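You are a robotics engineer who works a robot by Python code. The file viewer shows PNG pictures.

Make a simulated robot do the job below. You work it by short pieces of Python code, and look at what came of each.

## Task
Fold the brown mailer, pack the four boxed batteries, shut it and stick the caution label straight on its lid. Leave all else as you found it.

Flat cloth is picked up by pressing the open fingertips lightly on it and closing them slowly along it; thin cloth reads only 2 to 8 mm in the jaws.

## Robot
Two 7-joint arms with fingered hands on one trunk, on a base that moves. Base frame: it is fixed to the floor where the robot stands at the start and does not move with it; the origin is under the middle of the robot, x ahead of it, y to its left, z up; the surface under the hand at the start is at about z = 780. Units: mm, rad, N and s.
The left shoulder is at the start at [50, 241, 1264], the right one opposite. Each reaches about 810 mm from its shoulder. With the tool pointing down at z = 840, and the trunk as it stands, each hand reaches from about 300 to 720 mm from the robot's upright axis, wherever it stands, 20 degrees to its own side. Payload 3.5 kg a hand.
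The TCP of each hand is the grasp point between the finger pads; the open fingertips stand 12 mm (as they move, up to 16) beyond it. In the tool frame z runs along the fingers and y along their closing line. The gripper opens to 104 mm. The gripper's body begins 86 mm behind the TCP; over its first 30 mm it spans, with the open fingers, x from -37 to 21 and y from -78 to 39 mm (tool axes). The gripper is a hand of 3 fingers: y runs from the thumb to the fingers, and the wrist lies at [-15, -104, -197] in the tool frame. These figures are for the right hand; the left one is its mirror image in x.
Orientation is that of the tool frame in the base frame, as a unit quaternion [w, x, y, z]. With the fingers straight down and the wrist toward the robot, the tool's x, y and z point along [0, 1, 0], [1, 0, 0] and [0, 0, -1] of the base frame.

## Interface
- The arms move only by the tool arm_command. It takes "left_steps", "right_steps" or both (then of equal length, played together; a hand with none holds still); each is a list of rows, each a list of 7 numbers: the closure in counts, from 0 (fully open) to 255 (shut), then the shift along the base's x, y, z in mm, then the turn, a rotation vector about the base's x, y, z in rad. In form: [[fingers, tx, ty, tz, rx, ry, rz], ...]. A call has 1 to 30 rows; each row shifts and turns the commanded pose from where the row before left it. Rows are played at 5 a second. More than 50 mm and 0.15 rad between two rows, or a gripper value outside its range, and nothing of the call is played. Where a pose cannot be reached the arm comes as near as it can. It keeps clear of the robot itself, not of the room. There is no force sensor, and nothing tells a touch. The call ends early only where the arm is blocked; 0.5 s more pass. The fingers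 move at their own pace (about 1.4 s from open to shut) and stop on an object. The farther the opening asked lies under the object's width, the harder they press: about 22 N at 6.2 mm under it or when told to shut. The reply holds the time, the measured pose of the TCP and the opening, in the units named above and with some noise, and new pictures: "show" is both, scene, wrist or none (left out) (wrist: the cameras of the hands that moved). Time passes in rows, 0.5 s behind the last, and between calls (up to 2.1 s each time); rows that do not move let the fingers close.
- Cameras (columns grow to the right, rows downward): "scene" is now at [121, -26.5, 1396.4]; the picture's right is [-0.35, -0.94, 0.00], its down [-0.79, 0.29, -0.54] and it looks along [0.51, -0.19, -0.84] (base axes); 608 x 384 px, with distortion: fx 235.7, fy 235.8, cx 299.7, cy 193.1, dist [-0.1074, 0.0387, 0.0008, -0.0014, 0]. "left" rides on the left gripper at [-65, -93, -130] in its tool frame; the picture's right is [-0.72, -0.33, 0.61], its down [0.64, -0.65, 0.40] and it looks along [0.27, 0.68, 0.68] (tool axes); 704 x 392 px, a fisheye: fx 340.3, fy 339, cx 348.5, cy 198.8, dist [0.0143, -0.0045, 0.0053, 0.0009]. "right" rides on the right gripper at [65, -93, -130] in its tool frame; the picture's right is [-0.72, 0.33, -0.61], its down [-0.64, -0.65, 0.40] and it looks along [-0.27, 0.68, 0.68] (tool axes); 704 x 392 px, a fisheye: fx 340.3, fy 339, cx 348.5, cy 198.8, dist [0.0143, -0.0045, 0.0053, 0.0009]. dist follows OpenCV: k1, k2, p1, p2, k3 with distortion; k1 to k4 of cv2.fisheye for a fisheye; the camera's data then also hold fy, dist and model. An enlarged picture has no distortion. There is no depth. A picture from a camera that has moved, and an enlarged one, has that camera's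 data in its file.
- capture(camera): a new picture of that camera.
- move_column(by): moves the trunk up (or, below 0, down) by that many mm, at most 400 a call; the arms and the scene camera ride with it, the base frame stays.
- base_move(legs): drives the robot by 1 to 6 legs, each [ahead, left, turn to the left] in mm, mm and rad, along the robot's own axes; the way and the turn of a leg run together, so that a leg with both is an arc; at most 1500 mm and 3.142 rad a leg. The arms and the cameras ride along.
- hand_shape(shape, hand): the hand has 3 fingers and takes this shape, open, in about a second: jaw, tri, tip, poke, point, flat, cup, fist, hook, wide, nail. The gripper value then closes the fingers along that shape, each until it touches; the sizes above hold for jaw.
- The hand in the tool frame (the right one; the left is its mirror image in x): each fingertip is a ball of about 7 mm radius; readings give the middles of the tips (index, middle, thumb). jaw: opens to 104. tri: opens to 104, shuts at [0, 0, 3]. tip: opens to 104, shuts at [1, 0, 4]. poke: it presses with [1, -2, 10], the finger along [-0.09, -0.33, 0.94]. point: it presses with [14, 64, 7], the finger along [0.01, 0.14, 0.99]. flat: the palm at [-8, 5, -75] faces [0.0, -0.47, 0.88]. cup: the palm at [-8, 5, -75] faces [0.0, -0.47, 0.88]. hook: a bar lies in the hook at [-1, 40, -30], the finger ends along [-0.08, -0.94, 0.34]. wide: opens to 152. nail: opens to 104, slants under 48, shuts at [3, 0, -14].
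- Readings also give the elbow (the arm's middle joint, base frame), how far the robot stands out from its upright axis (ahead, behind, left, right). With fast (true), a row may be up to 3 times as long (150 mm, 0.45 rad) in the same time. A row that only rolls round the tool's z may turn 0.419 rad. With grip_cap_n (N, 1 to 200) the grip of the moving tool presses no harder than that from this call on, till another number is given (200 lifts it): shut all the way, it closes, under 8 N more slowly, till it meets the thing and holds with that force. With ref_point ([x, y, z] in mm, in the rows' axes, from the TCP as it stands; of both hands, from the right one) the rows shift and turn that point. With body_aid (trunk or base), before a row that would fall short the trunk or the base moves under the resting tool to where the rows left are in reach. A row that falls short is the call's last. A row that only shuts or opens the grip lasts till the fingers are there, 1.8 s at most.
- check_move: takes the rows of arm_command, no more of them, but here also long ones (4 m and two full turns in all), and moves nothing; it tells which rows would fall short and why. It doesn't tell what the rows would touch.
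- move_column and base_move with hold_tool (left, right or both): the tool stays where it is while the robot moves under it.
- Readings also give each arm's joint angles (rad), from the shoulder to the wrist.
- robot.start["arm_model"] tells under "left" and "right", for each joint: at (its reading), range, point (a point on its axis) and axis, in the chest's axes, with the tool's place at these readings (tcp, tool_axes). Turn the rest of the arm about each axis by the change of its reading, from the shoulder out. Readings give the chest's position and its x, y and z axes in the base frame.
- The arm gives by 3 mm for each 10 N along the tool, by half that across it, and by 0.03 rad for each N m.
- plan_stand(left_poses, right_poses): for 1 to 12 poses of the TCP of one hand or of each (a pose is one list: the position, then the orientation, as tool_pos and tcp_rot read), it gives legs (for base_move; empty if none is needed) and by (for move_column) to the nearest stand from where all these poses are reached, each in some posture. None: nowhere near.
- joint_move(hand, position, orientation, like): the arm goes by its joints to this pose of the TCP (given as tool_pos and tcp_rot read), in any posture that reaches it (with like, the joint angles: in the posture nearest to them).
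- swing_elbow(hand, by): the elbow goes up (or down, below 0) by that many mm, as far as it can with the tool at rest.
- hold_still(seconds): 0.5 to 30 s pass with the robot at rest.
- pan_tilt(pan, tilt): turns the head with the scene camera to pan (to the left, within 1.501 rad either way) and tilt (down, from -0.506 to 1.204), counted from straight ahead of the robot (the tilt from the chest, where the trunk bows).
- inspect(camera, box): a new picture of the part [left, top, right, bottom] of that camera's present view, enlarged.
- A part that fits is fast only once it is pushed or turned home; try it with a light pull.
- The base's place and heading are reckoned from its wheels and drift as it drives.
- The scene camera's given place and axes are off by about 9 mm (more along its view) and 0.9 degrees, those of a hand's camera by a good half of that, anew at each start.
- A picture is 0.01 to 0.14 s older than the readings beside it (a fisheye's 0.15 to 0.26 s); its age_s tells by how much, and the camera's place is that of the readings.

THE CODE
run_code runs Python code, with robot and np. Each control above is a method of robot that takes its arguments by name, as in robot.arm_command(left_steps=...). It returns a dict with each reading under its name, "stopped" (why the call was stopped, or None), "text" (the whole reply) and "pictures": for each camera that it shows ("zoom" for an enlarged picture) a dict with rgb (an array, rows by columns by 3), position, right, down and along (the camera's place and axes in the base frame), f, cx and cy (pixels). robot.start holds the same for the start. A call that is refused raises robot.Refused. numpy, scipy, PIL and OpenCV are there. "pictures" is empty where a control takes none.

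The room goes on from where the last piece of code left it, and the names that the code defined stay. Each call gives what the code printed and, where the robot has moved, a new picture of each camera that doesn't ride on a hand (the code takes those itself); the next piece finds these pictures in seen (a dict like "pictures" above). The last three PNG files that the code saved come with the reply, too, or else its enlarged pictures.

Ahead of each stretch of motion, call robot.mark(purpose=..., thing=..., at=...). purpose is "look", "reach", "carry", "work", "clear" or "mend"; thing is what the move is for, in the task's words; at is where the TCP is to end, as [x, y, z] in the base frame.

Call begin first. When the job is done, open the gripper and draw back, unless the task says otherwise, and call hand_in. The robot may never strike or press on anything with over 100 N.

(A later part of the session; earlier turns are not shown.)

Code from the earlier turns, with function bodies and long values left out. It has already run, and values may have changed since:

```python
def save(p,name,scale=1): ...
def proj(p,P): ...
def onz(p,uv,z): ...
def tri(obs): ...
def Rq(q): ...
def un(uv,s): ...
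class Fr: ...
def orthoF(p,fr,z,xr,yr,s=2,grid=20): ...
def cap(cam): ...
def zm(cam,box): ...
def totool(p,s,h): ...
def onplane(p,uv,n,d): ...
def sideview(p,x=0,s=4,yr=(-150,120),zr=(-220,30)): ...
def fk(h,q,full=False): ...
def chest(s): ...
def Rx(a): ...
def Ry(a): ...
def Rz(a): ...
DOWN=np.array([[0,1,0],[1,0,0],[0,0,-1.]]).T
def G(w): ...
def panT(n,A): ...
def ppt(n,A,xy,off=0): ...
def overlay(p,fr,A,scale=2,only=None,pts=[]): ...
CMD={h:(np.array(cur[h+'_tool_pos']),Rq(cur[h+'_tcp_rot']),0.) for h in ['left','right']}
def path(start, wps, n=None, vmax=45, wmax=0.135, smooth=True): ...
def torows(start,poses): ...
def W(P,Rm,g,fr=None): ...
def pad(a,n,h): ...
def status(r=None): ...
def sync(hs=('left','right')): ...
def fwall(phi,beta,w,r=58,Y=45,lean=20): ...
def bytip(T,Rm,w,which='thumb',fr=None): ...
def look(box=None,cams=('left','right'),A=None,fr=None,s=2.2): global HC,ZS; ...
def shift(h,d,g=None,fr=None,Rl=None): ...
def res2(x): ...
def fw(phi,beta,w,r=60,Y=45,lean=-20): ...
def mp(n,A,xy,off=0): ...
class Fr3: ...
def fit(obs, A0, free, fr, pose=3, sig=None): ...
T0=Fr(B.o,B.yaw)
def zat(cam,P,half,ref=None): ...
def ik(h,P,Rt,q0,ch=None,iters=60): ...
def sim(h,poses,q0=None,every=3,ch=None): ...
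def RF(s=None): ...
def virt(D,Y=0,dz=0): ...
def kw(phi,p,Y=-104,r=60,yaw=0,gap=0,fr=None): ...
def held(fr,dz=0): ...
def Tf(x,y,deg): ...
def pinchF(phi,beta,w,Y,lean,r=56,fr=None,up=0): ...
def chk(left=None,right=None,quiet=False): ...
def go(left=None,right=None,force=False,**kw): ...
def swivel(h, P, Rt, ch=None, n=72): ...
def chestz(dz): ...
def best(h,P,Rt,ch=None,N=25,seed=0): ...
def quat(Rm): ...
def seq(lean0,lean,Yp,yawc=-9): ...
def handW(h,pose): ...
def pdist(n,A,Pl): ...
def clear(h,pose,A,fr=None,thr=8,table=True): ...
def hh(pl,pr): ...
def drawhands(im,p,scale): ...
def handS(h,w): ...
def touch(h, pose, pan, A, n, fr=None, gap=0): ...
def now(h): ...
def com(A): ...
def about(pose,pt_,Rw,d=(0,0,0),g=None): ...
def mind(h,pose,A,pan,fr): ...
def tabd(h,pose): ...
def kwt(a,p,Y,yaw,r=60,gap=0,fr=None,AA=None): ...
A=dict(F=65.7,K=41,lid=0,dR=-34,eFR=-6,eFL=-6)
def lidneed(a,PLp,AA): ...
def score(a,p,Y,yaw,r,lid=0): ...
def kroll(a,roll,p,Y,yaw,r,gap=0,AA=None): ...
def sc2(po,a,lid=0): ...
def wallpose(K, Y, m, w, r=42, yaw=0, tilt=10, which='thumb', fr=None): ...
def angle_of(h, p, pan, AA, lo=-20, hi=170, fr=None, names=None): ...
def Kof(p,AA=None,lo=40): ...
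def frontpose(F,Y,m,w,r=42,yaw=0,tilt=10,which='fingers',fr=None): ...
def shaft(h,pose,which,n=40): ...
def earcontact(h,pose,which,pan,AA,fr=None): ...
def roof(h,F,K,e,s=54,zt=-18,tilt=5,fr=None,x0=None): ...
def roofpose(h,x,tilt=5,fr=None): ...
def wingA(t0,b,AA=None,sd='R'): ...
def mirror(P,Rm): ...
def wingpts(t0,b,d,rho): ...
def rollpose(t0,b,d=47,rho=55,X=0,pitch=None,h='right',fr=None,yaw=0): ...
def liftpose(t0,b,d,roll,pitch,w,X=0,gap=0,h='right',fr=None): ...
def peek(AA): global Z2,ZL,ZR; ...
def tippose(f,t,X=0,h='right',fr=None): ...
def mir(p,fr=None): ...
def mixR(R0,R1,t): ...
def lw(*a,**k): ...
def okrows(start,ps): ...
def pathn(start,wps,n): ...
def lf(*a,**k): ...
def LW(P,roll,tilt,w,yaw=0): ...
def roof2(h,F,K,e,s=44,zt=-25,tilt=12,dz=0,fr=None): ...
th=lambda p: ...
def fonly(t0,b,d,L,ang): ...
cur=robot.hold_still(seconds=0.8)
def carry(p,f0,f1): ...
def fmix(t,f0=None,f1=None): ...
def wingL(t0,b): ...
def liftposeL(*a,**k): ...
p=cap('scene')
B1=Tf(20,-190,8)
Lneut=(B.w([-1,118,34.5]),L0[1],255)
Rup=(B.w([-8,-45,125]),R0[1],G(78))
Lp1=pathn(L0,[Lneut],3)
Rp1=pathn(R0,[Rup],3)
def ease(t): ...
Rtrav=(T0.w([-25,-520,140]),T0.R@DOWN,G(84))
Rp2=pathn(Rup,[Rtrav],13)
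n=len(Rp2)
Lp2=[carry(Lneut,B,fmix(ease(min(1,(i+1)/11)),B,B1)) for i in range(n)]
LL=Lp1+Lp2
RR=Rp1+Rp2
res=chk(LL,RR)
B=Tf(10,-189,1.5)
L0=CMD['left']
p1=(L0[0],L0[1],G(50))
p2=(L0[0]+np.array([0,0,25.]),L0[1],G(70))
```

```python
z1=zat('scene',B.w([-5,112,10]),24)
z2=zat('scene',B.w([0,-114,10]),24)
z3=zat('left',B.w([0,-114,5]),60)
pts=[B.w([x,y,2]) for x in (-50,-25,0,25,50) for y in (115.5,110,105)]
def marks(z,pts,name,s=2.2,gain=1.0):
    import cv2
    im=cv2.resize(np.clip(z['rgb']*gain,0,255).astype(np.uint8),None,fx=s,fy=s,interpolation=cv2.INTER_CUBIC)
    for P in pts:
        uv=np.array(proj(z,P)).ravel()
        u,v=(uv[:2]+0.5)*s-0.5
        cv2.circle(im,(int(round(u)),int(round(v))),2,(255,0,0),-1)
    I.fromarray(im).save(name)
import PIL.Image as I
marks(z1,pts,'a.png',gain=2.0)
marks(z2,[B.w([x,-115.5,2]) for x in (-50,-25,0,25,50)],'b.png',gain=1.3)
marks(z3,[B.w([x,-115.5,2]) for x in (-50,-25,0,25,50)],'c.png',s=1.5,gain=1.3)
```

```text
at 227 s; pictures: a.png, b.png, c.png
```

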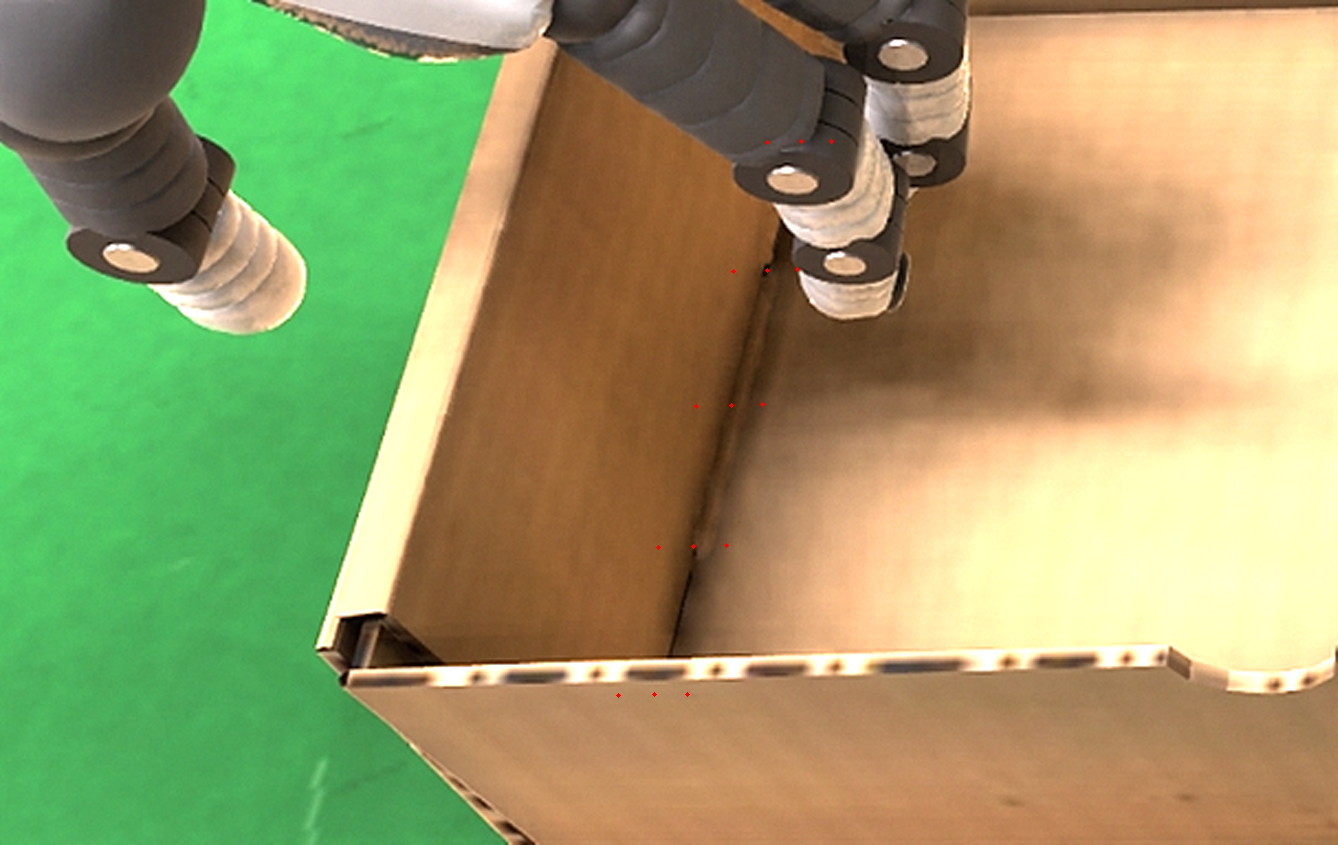

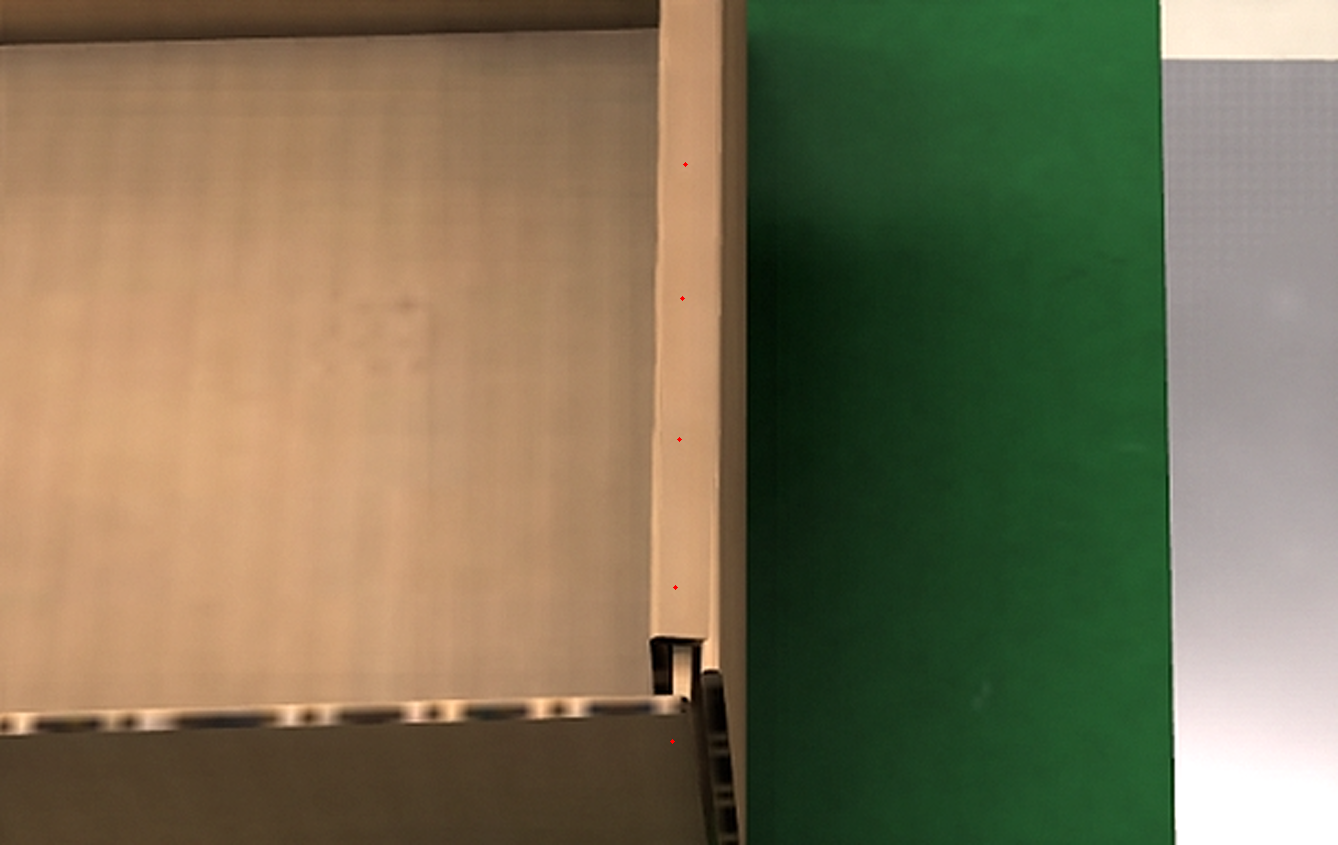

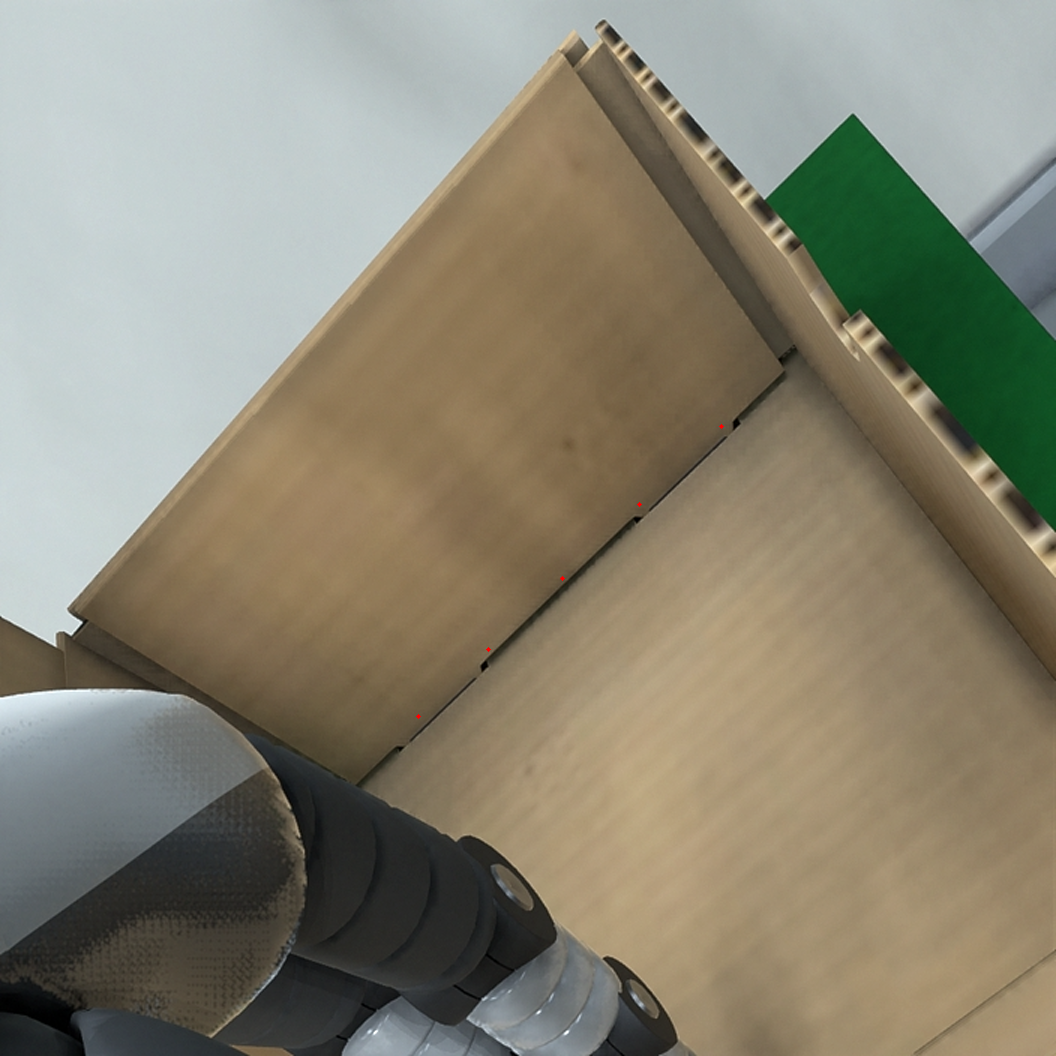

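```python
for uv in [(435,230),(467,232),(452,260),(419,262)]:
    print(uv, np.round(T0.l(onz(p,un(uv,2.2),794))))
def bpose(x,y,yaw,z=9,g=84):  # closing line (thumb->fingers) along yaw in T0
    return (T0.w([x,y,z]),T0.R@Rz(yaw)@DOWN,G(g))
def stand(x,y,deg):
    return Tf(x,y,deg)
print(robot.start['arm_model']['right'][0] if isinstance(robot.start['arm_model']['right'],list) else robot.start['arm_model']['right'])
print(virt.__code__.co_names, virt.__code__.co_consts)
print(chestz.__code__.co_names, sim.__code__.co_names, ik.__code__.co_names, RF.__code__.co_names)
print(chestz(0))
```

```text
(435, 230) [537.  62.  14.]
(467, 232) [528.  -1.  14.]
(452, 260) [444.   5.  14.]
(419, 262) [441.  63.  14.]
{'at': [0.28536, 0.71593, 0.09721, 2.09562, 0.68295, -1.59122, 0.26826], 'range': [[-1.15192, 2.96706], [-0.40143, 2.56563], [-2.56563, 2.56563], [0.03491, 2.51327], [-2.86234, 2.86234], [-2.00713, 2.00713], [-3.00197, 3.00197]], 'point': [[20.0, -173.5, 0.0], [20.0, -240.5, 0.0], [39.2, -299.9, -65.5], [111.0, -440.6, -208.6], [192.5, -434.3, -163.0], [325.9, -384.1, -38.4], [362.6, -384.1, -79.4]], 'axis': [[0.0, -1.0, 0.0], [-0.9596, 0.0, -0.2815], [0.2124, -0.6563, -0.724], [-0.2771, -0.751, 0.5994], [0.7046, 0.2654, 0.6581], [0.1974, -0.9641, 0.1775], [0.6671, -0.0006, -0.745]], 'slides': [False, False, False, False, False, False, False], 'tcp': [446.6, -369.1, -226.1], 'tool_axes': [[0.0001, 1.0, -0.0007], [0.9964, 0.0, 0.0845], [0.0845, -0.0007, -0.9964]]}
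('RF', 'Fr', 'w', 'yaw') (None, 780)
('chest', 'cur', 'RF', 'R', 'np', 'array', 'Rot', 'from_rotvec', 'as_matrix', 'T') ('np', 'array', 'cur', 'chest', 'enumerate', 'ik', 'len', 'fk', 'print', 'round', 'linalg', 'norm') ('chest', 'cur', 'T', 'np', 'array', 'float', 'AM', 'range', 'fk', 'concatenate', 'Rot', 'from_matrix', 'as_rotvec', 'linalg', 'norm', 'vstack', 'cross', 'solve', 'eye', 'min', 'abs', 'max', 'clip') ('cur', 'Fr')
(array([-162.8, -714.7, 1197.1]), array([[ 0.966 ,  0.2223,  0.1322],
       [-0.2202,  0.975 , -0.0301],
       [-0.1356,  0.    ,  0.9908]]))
at 227 s; pictures: none, as the robot has not moved
```

```python
def twist(p0,p1):
    # poses (x,y,deg) in T0 -> leg
    th=np.radians(p1[2]-p0[2]); a=np.radians(p0[2])
    d=np.array(p1[:2],float)-np.array(p0[:2],float)
    d=np.array([np.cos(a)*d[0]+np.sin(a)*d[1],-np.sin(a)*d[0]+np.cos(a)*d[1]])
    if abs(th)<1e-6: return [float(d[0]),float(d[1]),0.0]
    V=np.array([[np.sin(th),-(1-np.cos(th))],[1-np.cos(th),np.sin(th)]])/th
    v=np.linalg.solve(V,d); return [float(v[0]),float(v[1]),float(th)]
def along(p0,leg,n=14):
    out=[]
    for t in np.linspace(0,1,n):
        th=leg[2]*t; a=np.radians(p0[2])
        V=np.eye(2) if abs(th)<1e-9 else np.array([[np.sin(th),-(1-np.cos(th))],[1-np.cos(th),np.sin(th)]])/th
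        d=V@np.array(leg[:2])*t
        out.append((p0[0]+np.cos(a)*d[0]-np.sin(a)*d[1],p0[1]+np.sin(a)*d[0]+np.cos(a)*d[1],p0[2]+np.degrees(th)))
    return out
def rpose():
    f=RF(); o=T0.l(f.o); return (float(o[0]),float(o[1]),float(np.degrees(f.yaw-T0.yaw)))
P0=rpose(); print(P0)
lidpts=np.array([T0.l(B.w([x,y,150]))[:2] for x,y in [(80,y) for y in np.linspace(-112,180,12)]+[(100,y) for y in np.linspace(-112,180,12)]+[(112,-140),(132,-168)]])
legs=np.array([[-82,-355],[-38,-355],[560,-355],[250,-355],[100,-355],[400,-355]])
def armpts(lt,rt):
    pts=[]
    for s,t in ((1,lt),(-1,rt)):
        el=np.array([170,s*440]); wr=np.array([t[0]-104,t[1]])
        for k in np.linspace(0,1,6): pts.append([*(el*(1-k)+wr*k),55])
        pts.append([t[0],t[1],35]); pts.append([t[0]+50,t[1],25]); pts.append([t[0]-93,t[1]-s*65,25])
    return np.array(pts)
def clr(poses,ap):
    c1=c2=c3=1e9
    for (x,y,d) in poses:
        a=np.radians(d); Rm=np.array([[np.cos(a),-np.sin(a)],[np.sin(a),np.cos(a)]])
        w=ap[:,:2]@Rm.T+[x,y]
        c1=min(c1,(np.linalg.norm(w[:,None]-lidpts[None],axis=2)-ap[:,2:3]).min())
        c2=min(c2,np.linalg.norm(legs-[x,y],axis=1).min()-240)
        c3=min(c3,y+1420-520)
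    return c1,c2,c3
ap=armpts((400,60),(442,-174))
P1=(360,-640,90)
res=[]
for x in range(-400,400,40):
  for y in range(-900,-600,25):
    for d in range(0,100,10):
        m=(x,y,d); l1=twist(P0,m); l2=twist(m,P1)
        c=clr(along(P0,l1)+along(m,l2),ap)
        if c[0]>60 and c[1]>40 and c[2]>60: res.append((np.hypot(*l1[:2])+np.hypot(*l2[:2]),m,np.round(c),np.round(l1,2),np.round(l2,2)))
res.sort(key=lambda t:t[0])
for t in res[:6]: print(t)
print(clr(along(P0,twist(P0,P1),30),ap))
```

```text
(-467.24012963544396, -346.06758192251294, 0.028647889756541187)
(np.float64(-20.996766479109382), np.float64(47.79332862316295), np.float64(199.89778318786023))
at 227 s; pictures: none, as the robot has not moved
```

```python
for P1 in [(360,-640,90),(400,-640,90),(430,-640,90),(430,-640,85)]:
    print(P1,np.round(clr([P1],ap)))
print(np.round(clr([P0],ap)))
P1=(410,-640,90)
res=[]
for x in range(-400,500,40):
  for y in range(-900,-600,25):
    for d in range(0,100,10):
        m=(x,y,d); l1=twist(P0,m); l2=twist(m,P1)
        c=clr(along(P0,l1)+along(m,l2),ap)
        if c[0]>45 and c[1]>40 and c[2]>40: res.append((round(np.hypot(*l1[:2])+np.hypot(*l2[:2])),m,np.round(c),np.round(l1,2),np.round(l2,2)))
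res.sort(key=lambda t:t[0])
for t in res[:8]: print(t)
```

```text
(360, -640, 90) [-14.  48. 260.]
(400, -640, 90) [  3.  45. 260.]
(430, -640, 90) [ 11.  47. 260.]
(430, -640, 85) [-10.  47. 260.]
[ 85. 145. 554.]
at 227 s; pictures: none, as the robot has not moved
```

```python
print(cur['left_elbow'],RF().l(np.array(cur['left_elbow'])),RF().l(np.array(cur['right_elbow'])))
for P1 in [(470,-640,100),(500,-640,100),(500,-640,105),(530,-640,110)]:
    f=Tf(*P1)
    print(P1,np.round(clr([P1],ap)),'red',np.round(f.l(T0.w([487,32,7]))),'green',np.round(f.l(T0.w([385,-220,7]))))
    # reach
    sh=f.w([67,-240,415]); wr=T0.w([487-15*-1,32-104,204]); print('   reach',np.linalg.norm(sh-wr))
P1=(500,-640,105)
res=[]
for x in range(-400,600,40):
  for y in range(-900,-600,25):
    for d in range(0,110,10):
        m=(x,y,d); l1=twist(P0,m); l2=twist(m,P1)
        c=clr(along(P0,l1)+along(m,l2),ap)
        if c[0]>50 and c[1]>40 and c[2]>30: res.append((round(np.hypot(*l1[:2])+np.hypot(*l2[:2])),m,np.round(c),np.round(l1,2),np.round(l2,2)))
res.sort(key=lambda t:t[0])
for t in res[:8]: print(t)
```

```text
[80.9, -346.3, 986.3] [205.196  413.7428 986.3   ] [ 202.5079 -378.1052  958.5   ]
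(470, -640, 100) [ 54.  53. 260.] red [ 659. -133.    7.] green [428.  11.   7.]
   reach 541.8273059224601
(500, -640, 100) [ 69.  51. 260.] red [ 664. -104.    7.] green [434.  40.   7.]
   reach 553.2088171860116
(500, -640, 105) [ 80.  51. 260.] red [ 652. -161.    7.] green [435.   2.   7.]
   reach 533.1951835525011
(530, -640, 110) [108.  47. 260.] red [ 646. -189.    7.] green [444.  -7.   7.]
   reach 525.9220024072365
(1212, (-240, -650, 10), array([53., 51., 93.]), array([ 200.06, -323.04,    0.17]), array([ 456.57, -695.74,    1.66]))
(1214, (-280, -625, 10), array([56., 51., 96.]), array([ 162.35, -294.6 ,    0.17]), array([ 457.02, -748.78,    1.66]))
(1215, (-280, -650, 20), array([ 56.,  51., 104.]), array([ 132.2 , -333.55,    0.35]), array([ 405.18, -754.57,    1.48]))
(1215, (-240, -675, 20), array([53., 51., 98.]), array([ 167.42, -365.28,    0.35]), array([ 409.25, -702.94,    1.48]))
(1215, (-240, -625, 0), array([52., 51., 86.]), array([ 227.17, -278.99,   -0.  ]), array([ 506.55, -688.61,    1.83]))
(1233, (-240, -675, 10), array([57., 51., 79.]), array([ 197.87, -347.97,    0.17]), array([ 480.28, -680.63,    1.66]))
(1234, (-240, -650, 0), array([56., 51., 73.]), array([ 227.16, -303.99,   -0.  ]), array([ 529.46, -671.03,    1.83]))
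(1234, (-200, -700, 10), array([54., 51., 74.]), array([ 235.58, -376.41,    0.17]), array([ 479.82, -627.6 ,    1.66]))
at 227 s; pictures: none, as the robot has not moved
```

```python
ap=armpts((410,100),(442,-174))
res=[]
for x in range(-400,600,30):
  for y in range(-900,-600,20):
    for d in range(0,60,10):
        m=(x,y,d); l1=twist(P0,m); l2=twist(m,P1)
        c=clr(along(P0,l1)+along(m,l2),ap)
        if c[0]>50 and c[1]>40 and c[2]>30: res.append((round(np.hypot(*l1[:2])+np.hypot(*l2[:2])),m,np.round(c),l1,l2))
res.sort(key=lambda t:t[0])
for t in res[:3]: print(t)
LEGS=[res[0][3],res[0][4]]
L0=CMD['left']
Rf=RF()
Lup=(B.w([-15,112,112]),L0[1],G(76))
Ltrav=(Rf.w([410,100,780+135]),Rf.R@DOWN,G(84))
LL=pathn(L0,[Lup],2)+pathn(Lup,[Ltrav],10)
sim('left',LL); ok=chk(LL,None)
for i,q in enumerate(LL): print(i,clear('left',q,A,B,thr=12),end='; ')
```

```text
(1284, (-340, -660, 10), array([51., 51., 65.]), [99.43941226812244, -324.2614127638959, 0.17403292519943295], [526.4668599484085, -784.5318376004157, 1.6580627893946132])
(1288, (-370, -640, 10), array([57., 51., 70.]), [71.26678193458415, -301.68733434777033, 0.17403292519943295], [525.6248261700421, -825.0657086140031, 1.6580627893946132])
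(1296, (-370, -620, 0), array([52., 51., 56.]), [97.17164450506506, -273.9567224029789, -0.0005000000000000004], [593.3711080442906, -811.2411373470361, 1.8325957145940461])
0 [ 0.61  0.67 -0.28  1.66  1.3  -1.65 -1.02] err 0.000 reach 435
3 [ 0.53  0.66 -0.23  1.94  1.17 -1.59 -0.59] err 0.000 reach 377
6 [ 0.45  0.56 -0.29  2.2   0.79 -1.6  -0.03] err 0.000 reach 314
9 [ 0.45  0.36 -0.49  2.35  0.3  -1.8   0.44] err 0.000 reach 279
11 [ 0.48  0.2  -0.67  2.34 -0.04 -1.98  0.68] err 0.000 reach 281
12 rows: ['every row is in reach']
0 []; 1 []; 2 []; 3 []; 4 []; 5 []; 6 []; 7 []; 8 []; 9 []; 10 []; 11 [];
at 227 s; pictures: scene
```

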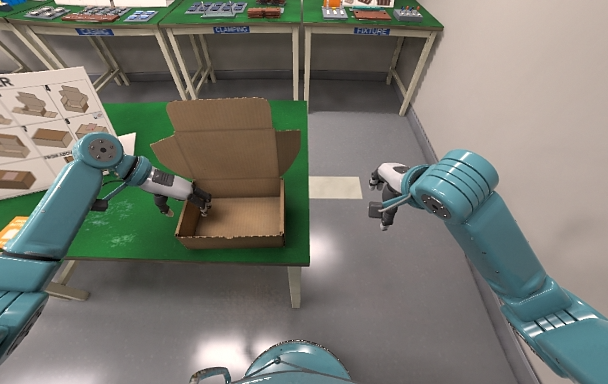

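```python
Ltrav=(Rf.w([410,90,780+135]),Rf.R@Rz(-20)@Ry(-8)@DOWN,G(84))
print(np.round(Rf.R.T@Ltrav[1],2))
LL=pathn(L0,[Lup],2)+pathn(Lup,[Ltrav],9)
sim('left',LL); ok=chk(LL,None)
if ok:
    robot.mark(purpose='clear',thing='brown mailer',at=[float(v) for v in Ltrav[0]])
    r=go(LL,None)
    status()
    print(Rf.l(np.array(cur['left_elbow'])),cur['stands out'])
    z1=zat('right',B.w([0,113,10]),70); save(z1,'a.png',1.5)
```

```text
[[ 0.34  0.93  0.13]
 [ 0.94 -0.34 -0.05]
 [ 0.    0.14 -0.99]]
0 [ 0.61  0.67 -0.28  1.66  1.3  -1.65 -1.02] err 0.000 reach 435
3 [ 0.52  0.65 -0.22  1.94  1.2  -1.58 -0.64] err 0.000 reach 376
6 [ 0.4   0.54 -0.27  2.22  0.84 -1.52 -0.15] err 0.000 reach 310
9 [ 0.35  0.34 -0.46  2.39  0.31 -1.62  0.26] err 0.000 reach 266
10 [ 0.34  0.26 -0.56  2.41  0.11 -1.68  0.37] err 0.000 reach 261
11 rows: ['every row is in reach']
left B [-69.3 -65.2 135. ] err [-0.2 -0.1  0. ] rot [0.  0.4 0.1] open 82.4 q [ 0.34  0.24 -0.55  2.41  0.1  -1.69  0.35]
   tips [[-25.1, -88.4, 137.8], [-19.7, -71.7, 136.9], [-114.4, -46.9, 124.3]]
right B [ -44.1 -329.8  138.9] err [-0.5  0.2 -1.1] rot [ 0.2  0.  -0.1] open 84.4 q [ 0.57  0.52 -0.57  2.33  0.32 -1.83  0.79]
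   tips [[5.0, -324.9, 135.1], [3.6, -342.6, 135.3], [-93.8, -328.8, 135.9]]
left B [-69.3 -65.2 135. ] err [-0.2 -0.1  0. ] rot [0.  0.4 0.1] open 82.4 q [ 0.34  0.24 -0.55  2.41  0.1  -1.69  0.35]
   tips [[-25.1, -88.4, 137.8], [-19.7, -71.7, 136.9], [-114.4, -46.9, 124.3]]
right B [ -44.1 -329.8  138.9] err [-0.5  0.2 -1.1] rot [ 0.2  0.  -0.1] open 84.4 q [ 0.57  0.52 -0.57  2.33  0.32 -1.83  0.79]
   tips [[5.0, -324.9, 135.1], [3.6, -342.6, 135.3], [-93.8, -328.8, 135.9]]
[152.7797 299.8837 907.3   ] [515.0, 240.0, 368.0, 450.0]
at 229 s; pictures: scene, a.png
```

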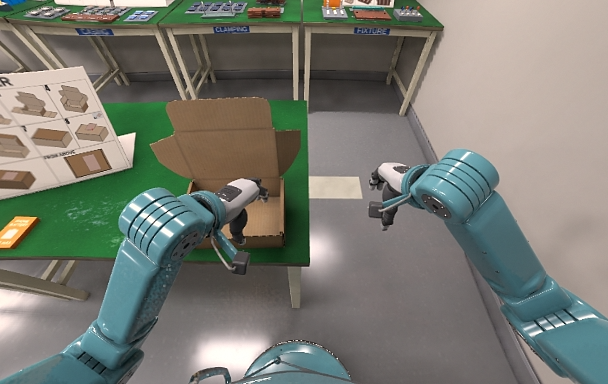

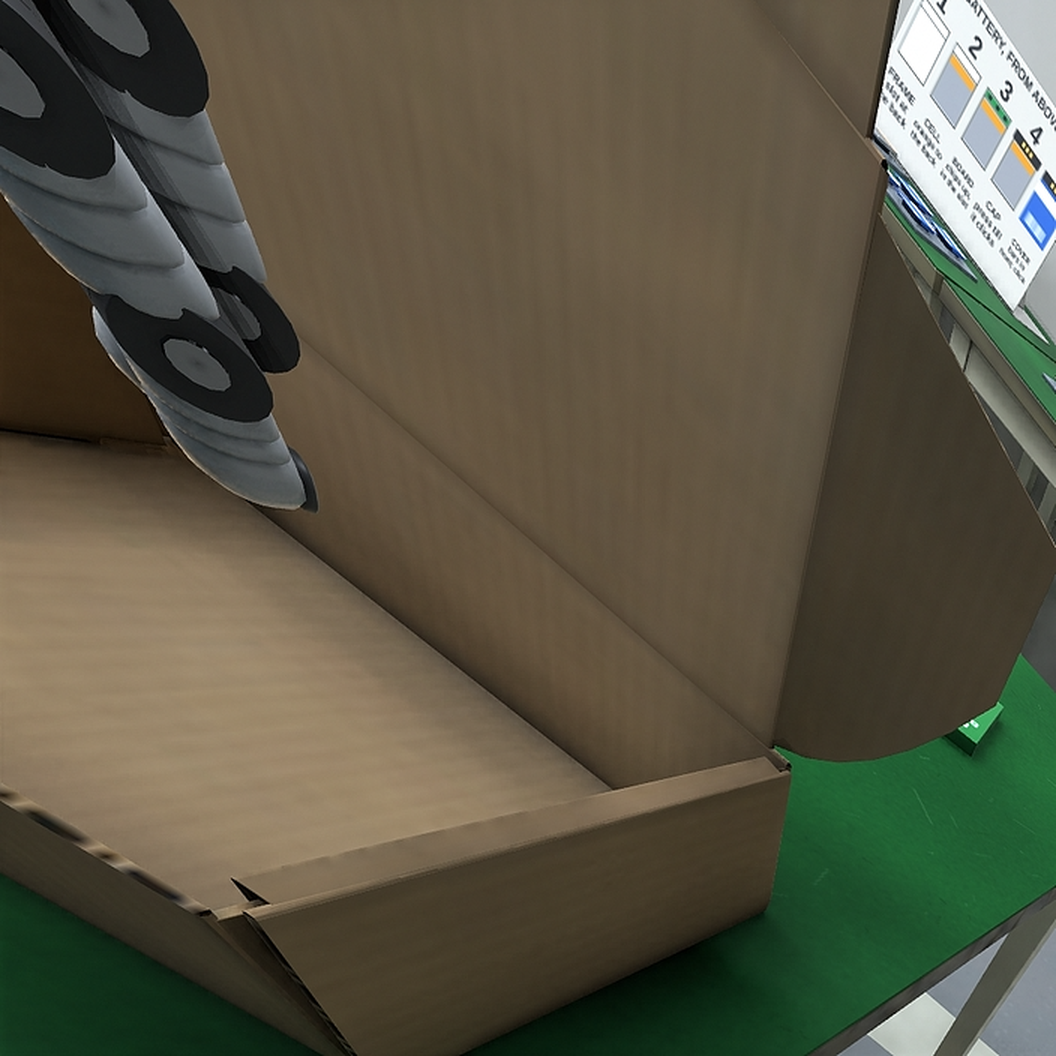

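```python
boxpts=np.array([T0.l(B.w([x,y,50]))[:2] for x in np.linspace(-80,80,6) for y in np.linspace(-124,124,8)])
poses=along(P0,LEGS[0])+along(res[0][1],LEGS[1],30)
def wpt(pz,pt):
    a=np.radians(pz[2]); return np.array([pz[0]+np.cos(a)*pt[0]-np.sin(a)*pt[1],pz[1]+np.sin(a)*pt[0]+np.cos(a)*pt[1]])
print(min(np.linalg.norm(boxpts-wpt(pz,(153,300)),axis=1).min() for pz in poses))
z1=zat('right',B.w([-20,112,3]),22); marks(z1,[],'a.png',s=1.5,gain=2.2)
```

```text
174.30560646199459
at 229 s; pictures: a.png
```

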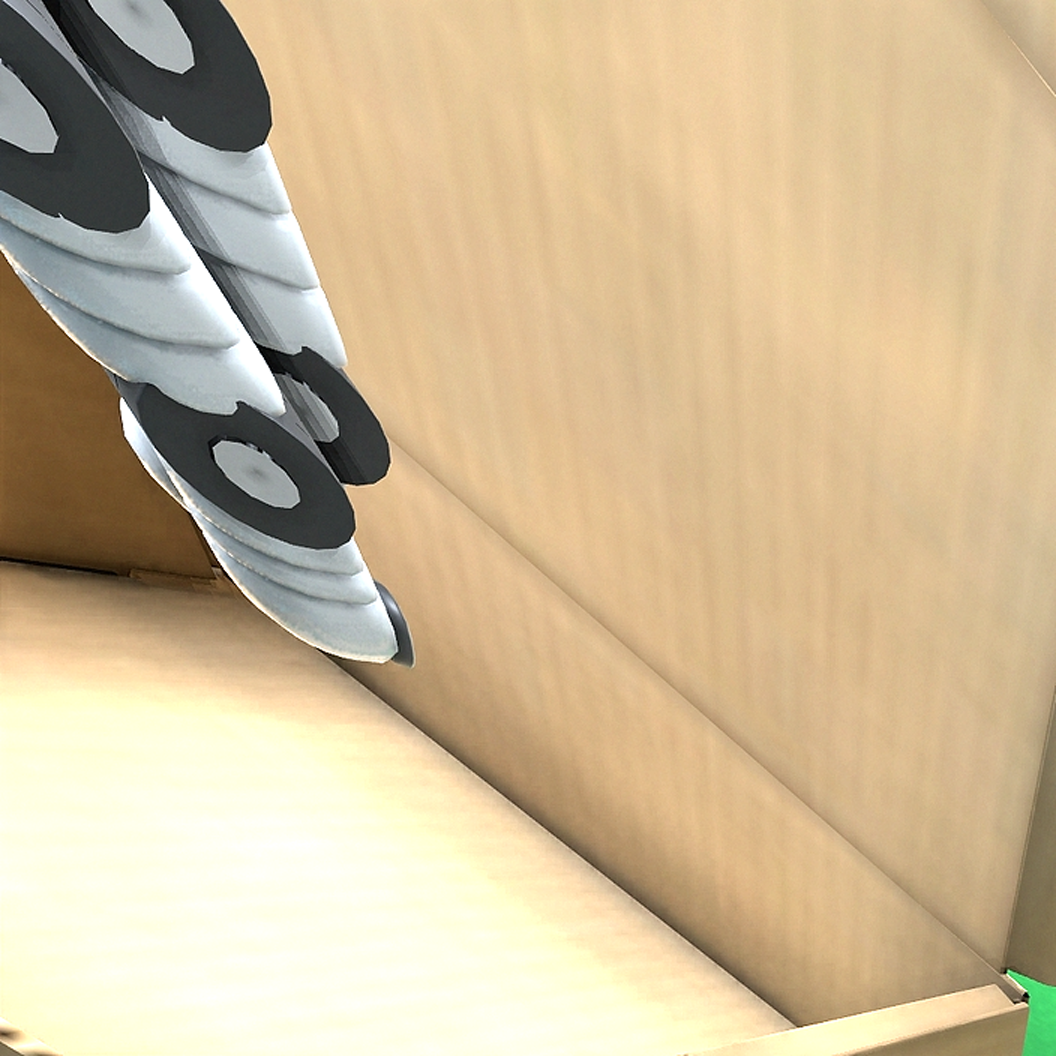

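```python
robot.mark(purpose='reach',thing='green and red boxed batteries',at=[float(v) for v in T0.w([487,32,9])])
r=robot.base_move(legs=LEGS)
print(r['stopped'])
cur=r; sync()
print(rpose(), cur['stands out'])
ps=cap('scene'); save(ps,'a.png',2.2)
```

```text
None
(520.727018728805, -655.2720672603132, 102.98916367476548) [515.0, 240.0, 368.0, 451.0]
at 236 s; pictures: scene, a.png
```

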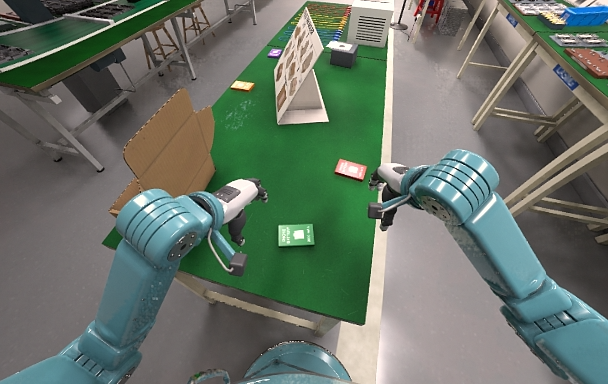

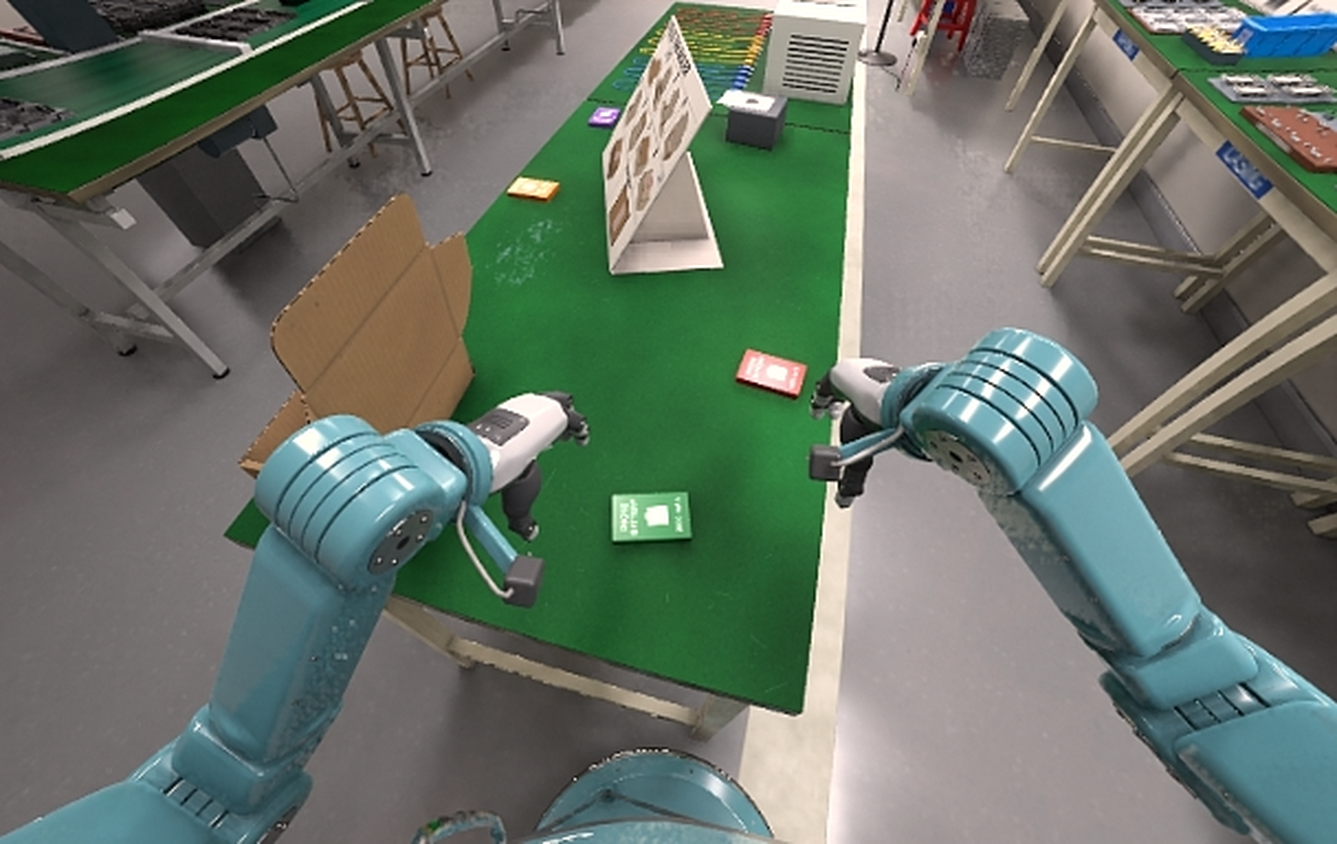

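```python
Pg=onz(ps,un((651,516),2.2),794); Pr=onz(ps,un((772,372),2.2),794)
print(T0.l(Pg),T0.l(Pr))
zg=zat('scene',Pg,32); zr=zat('scene',Pr,32)
zgl=zat('left',Pg,120); 
zrr=zat('right',Pr,80)
print(zg['rgb'].shape,zgl['rgb'].shape)
def stack(ps_,name,s=1.0,gain=1.0):
    import cv2
    ims=[cv2.resize(np.clip(q['rgb']*gain,0,255).astype(np.uint8),None,fx=s,fy=s,interpolation=cv2.INTER_CUBIC) for q in ps_]
    h=max(i.shape[0] for i in ims)
    ims=[np.pad(i,((0,h-i.shape[0]),(0,0),(0,0))) for i in ims]
    I.fromarray(np.hstack(ims)).save(name)
stack([zg,zr],'a.png'); stack([zgl,zrr],'b.png')
```

```text
[ 416.2968 -233.0746   14.    ] [528.4053  18.363   14.    ]
(384, 608, 3) (704, 704, 3)
at 236 s; pictures: a.png, b.png
```

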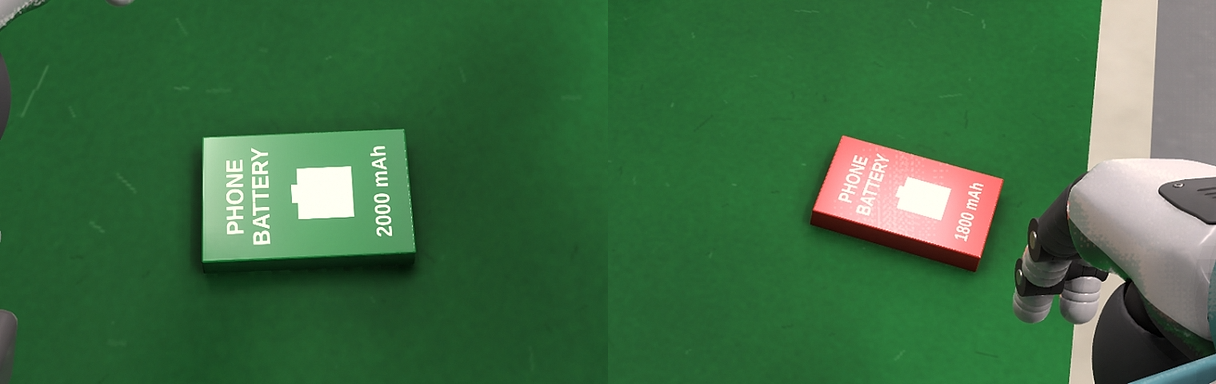

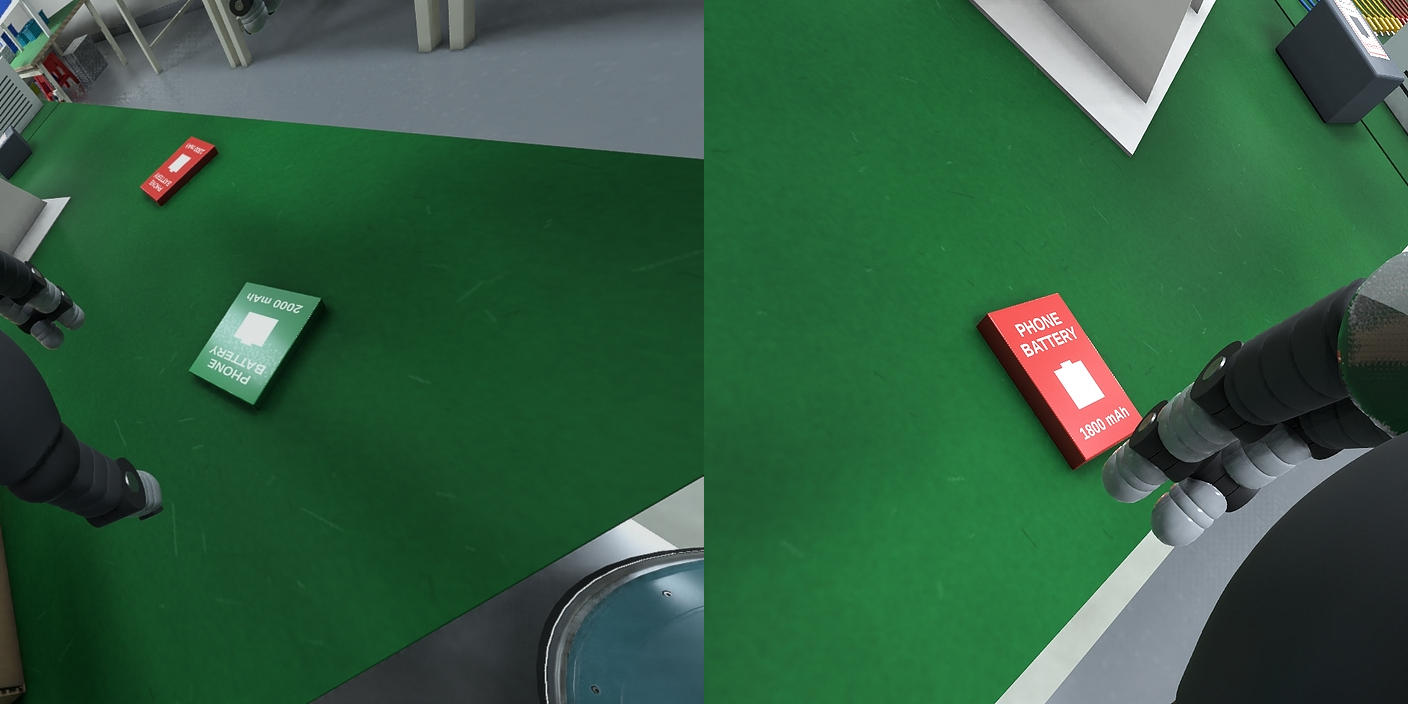

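```python
def rect(pic,uvs,z,fr=None):
    fr=fr or T0
    P=np.array([fr.l(onz(pic,np.array(u,float),z)) for u in uvs])
    return P
cg=[(203,138),(404,129),(415,252),(202,261)]
cr=[(235,135),(396,178),(371,258),(204,209)]
cgl=[(190,369),(247,282),(321,297),(254,406)]
crr=[(354,293),None,(382,462),(283,314)]
Pgs=rect(zg,cg,794); Pgl=rect(zgl,cgl,794); Prs=rect(zr,cr,794); Prr=rect(zrr,[c for c in crr if c],794)
for n_,P in (('g scene',Pgs),('g left',Pgl),('r scene',Prs),('r right',Prr)):
    print(n_,np.round(P[:,:2],1).tolist(), np.round(P.mean(0),1),[round(float(np.linalg.norm(P[i]-P[i-1])),1) for i in range(len(P))])
for a,b in zip(cg,cgl): print(np.round(T0.l(tri([(zg,np.array(a,float)),(zgl,np.array(b,float))])[0] if isinstance(tri([(zg,np.array(a,float)),(zgl,np.array(b,float))]),tuple) else tri([(zg,np.array(a,float)),(zgl,np.array(b,float))])),1))
for a,b in zip(cr,crr):
    if b:
        t=tri([(zr,np.array(a,float)),(zrr,np.array(b,float))]); t=t[0] if isinstance(t,tuple) else t
        print(np.round(T0.l(t),1))
# thickness from the scene picture
for pic,top,bot in ((zg,(202,261),(203,273)),(zr,(371,258),(368,271)),(zrr,(283,314),(273,325)),(zrr,(382,462),(370,469))):
    Pb=onz(pic,np.array(bot,float),780)
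    zs=np.arange(785,805,0.25); e=[np.linalg.norm(np.array(proj(pic,np.array([Pb[0],Pb[1],z]))).ravel()[:2]-top) for z in zs]
    print('th',zs[np.argmin(e)]-780,min(e))
```

```text
g scene [[367.6, -218.7], [451.2, -194.5], [466.8, -249.3], [382.9, -273.0]] [ 417.1 -233.9   14. ] [56.5, 87.1, 57.0, 87.2]
g left [[370.7, -218.2], [451.9, -195.1], [467.9, -248.3], [384.4, -273.6]] [ 418.7 -233.8   14. ] [57.1, 84.5, 55.5, 87.3]
r scene [[490.7, 53.0], [577.1, 41.4], [568.2, -16.4], [481.9, -3.3]] [529.5  18.7  14. ] [57.0, 87.2, 58.5, 87.3]
r right [[492.6, 55.5], [571.0, -13.3], [484.4, -1.1]] [516.   13.7  14. ] [57.2, 104.3, 87.5]
[ 370.4 -223.9   22.9]
[ 451.5 -195.3   14.7]
[ 466.8 -250.6   17.4]
[ 384.2 -275.9   19.7]
[491.6  55.2  13.1]
[569.1 -18.9  18. ]
[482.7   2.2   9.5]
th 12.25 1.1045036123328738
th 10.0 1.4591153625876028
th 10.0 0.34466785266541167
th 9.5 1.5438124183851898
at 236 s; pictures: none, as the robot has not moved
```

```python
def batt(pic,uvs,z=790.5):
    P=rect(pic,uvs,z)[:,:2]; c=P.mean(0)
    e=[P[i]-P[i-1] for i in range(4)]; e.sort(key=lambda v:-np.linalg.norm(v))
    d=e[0] if e[0][0]>0 else -e[0]; d2=e[1] if e[1]@d>0 else -e[1]; d=d+d2
    return c,np.degrees(np.arctan2(d[1],d[0]))
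cG,aG=batt(zg,cg); cG2,aG2=batt(zgl,cgl); cR,aR=batt(zr,cr)
print(cG,aG,cG2,aG2,cR,aR)
cG=(cG+cG2)/2; aG=(aG+aG2)/2
cR=cR+np.array([1.0,0.5])
L0=CMD['left']; R0=CMD['right']
Lpre=bpose(*cG,aG+90,z=48,g=84); Rpre=bpose(*cR,aR+90,z=48,g=84)
Lmid=bpose(*cG,aG+90,z=75,g=84); Rmid=(T0.w([cR[0]+10,cR[1]-25,80]),Rpre[1],G(84))
LL=pathn(L0,[Lmid,Lpre],8); RR=pathn(R0,[Rmid,Rpre],8)
n=max(len(LL),len(RR)); LL=pathn(L0,[Lmid,Lpre],n); RR=pathn(R0,[Rmid,Rpre],n)
Lg=bpose(*cG,aG+90,z=13,g=80); Rg=bpose(*cR,aR+90,z=13,g=80)
sim('left',LL+[Lg]); sim('right',RR+[Rg]); chk(LL+[Lg],RR+[Rg])
```

```text
[ 416.68   -232.2465] 15.942757189039924 [ 419.2215 -231.4825] 16.391486185474516 [529.7756  21.9522] -8.153809724990076
0 [ 0.38  0.16 -0.61  2.35  0.01 -1.73  0.4 ] err 0.000 reach 279
3 [ 0.43 -0.02 -0.74  2.12 -0.23 -1.76  0.56] err 0.000 reach 335
6 [ 0.4  -0.09 -0.77  1.94 -0.36 -1.73  0.71] err 0.000 reach 376
8 [ 0.34 -0.05 -0.79  1.82 -0.37 -1.55  0.79] err 0.000 reach 402
0 [ 0.64  0.47 -0.58  2.18  0.29 -1.81  0.78] err 0.000 reach 319
3 [ 0.79  0.33 -0.62  1.76  0.18 -1.66  0.82] err 0.000 reach 414
6 [ 0.92  0.18 -0.65  1.29  0.07 -1.45  0.89] err 0.000 reach 499
8 [ 0.94  0.12 -0.67  1.01  0.03 -1.21  0.93] err 0.000 reach 536
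9 rows: ['every row is in reach']
at 236 s; pictures: scene
```

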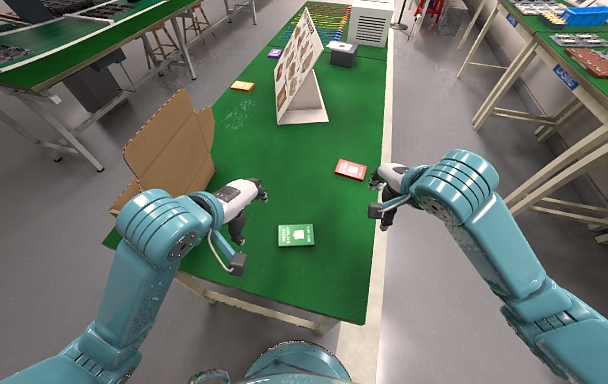

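```python
robot.mark(purpose='reach',thing='green and red boxed batteries',at=[float(v) for v in Rg[0]])
r=go(LL,RR)
def battpts(c,a,z=10.5):
    f=Tf(c[0],c[1],a); return [f.w([x,y,z]) for x,y in ((-43.6,28.5),(43.6,28.5),(43.6,-28.5),(-43.6,-28.5))]
def markim(z,pts,s=1.0,gain=1.0):
    import cv2
    im=cv2.resize(np.clip(z['rgb']*gain,0,255).astype(np.uint8),None,fx=s,fy=s,interpolation=cv2.INTER_CUBIC)
    for P in pts:
        uv=np.array(proj(z,P)).ravel(); u,v=(uv[:2]+0.5)*s-0.5
        if np.isfinite(u) and abs(u)<5000 and abs(v)<5000: cv2.circle(im,(int(round(u)),int(round(v))),3,(0,255,255),1)
    return im
hl=cap('left'); hr=cap('right')
I.fromarray(np.vstack([markim(hl,battpts(cG,aG),1.6),markim(hr,battpts(cR,aR),1.6)])).save('a.png')
for h in ('left','right'): print(h,np.round(T0.l(np.array(cur[h+'_tool_pos'])),1),np.round(T0.l(CMD[h][0]),1),cur[h+'_opening'],cur[h+'_fingertips'])
```

```text
left B [407.4 -53.7  47. ] err [ 0.7 -0.2 -1. ] rot [-0.2 -0.1 -0.2] open 82.4 q [ 0.48  0.02 -0.9   1.89 -0.24 -1.71  0.89]
   tips [[400.4, -4.4, 43.0], [383.7, -9.9, 42.3], [419.3, -102.0, 43.1]]
right B [525.1 197.5  48.9] err [-1.1 -0.3  0.9] rot [0.1 0.1 0.5] open 84.4 q [ 0.95  0.13 -0.65  1.12  0.05 -1.32  0.89]
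   tips [[526.7, 246.9, 45.2], [544.0, 243.1, 45.4], [517.5, 148.4, 45.8]]
left [ 418.7 -232.1   47. ] [ 418.  -231.9   48. ] 82.4 [[-5.6, 49.5, 3.8], [11.9, 48.4, 4.5], [0.6, -49.7, 4.1]]
right [529.7  22.2  48.9] [530.8  22.5  48. ] 84.4 [[6.3, 49.0, 3.8], [-11.4, 48.1, 3.6], [-0.4, -49.7, 3.0]]
at 238 s; pictures: scene, a.png
```

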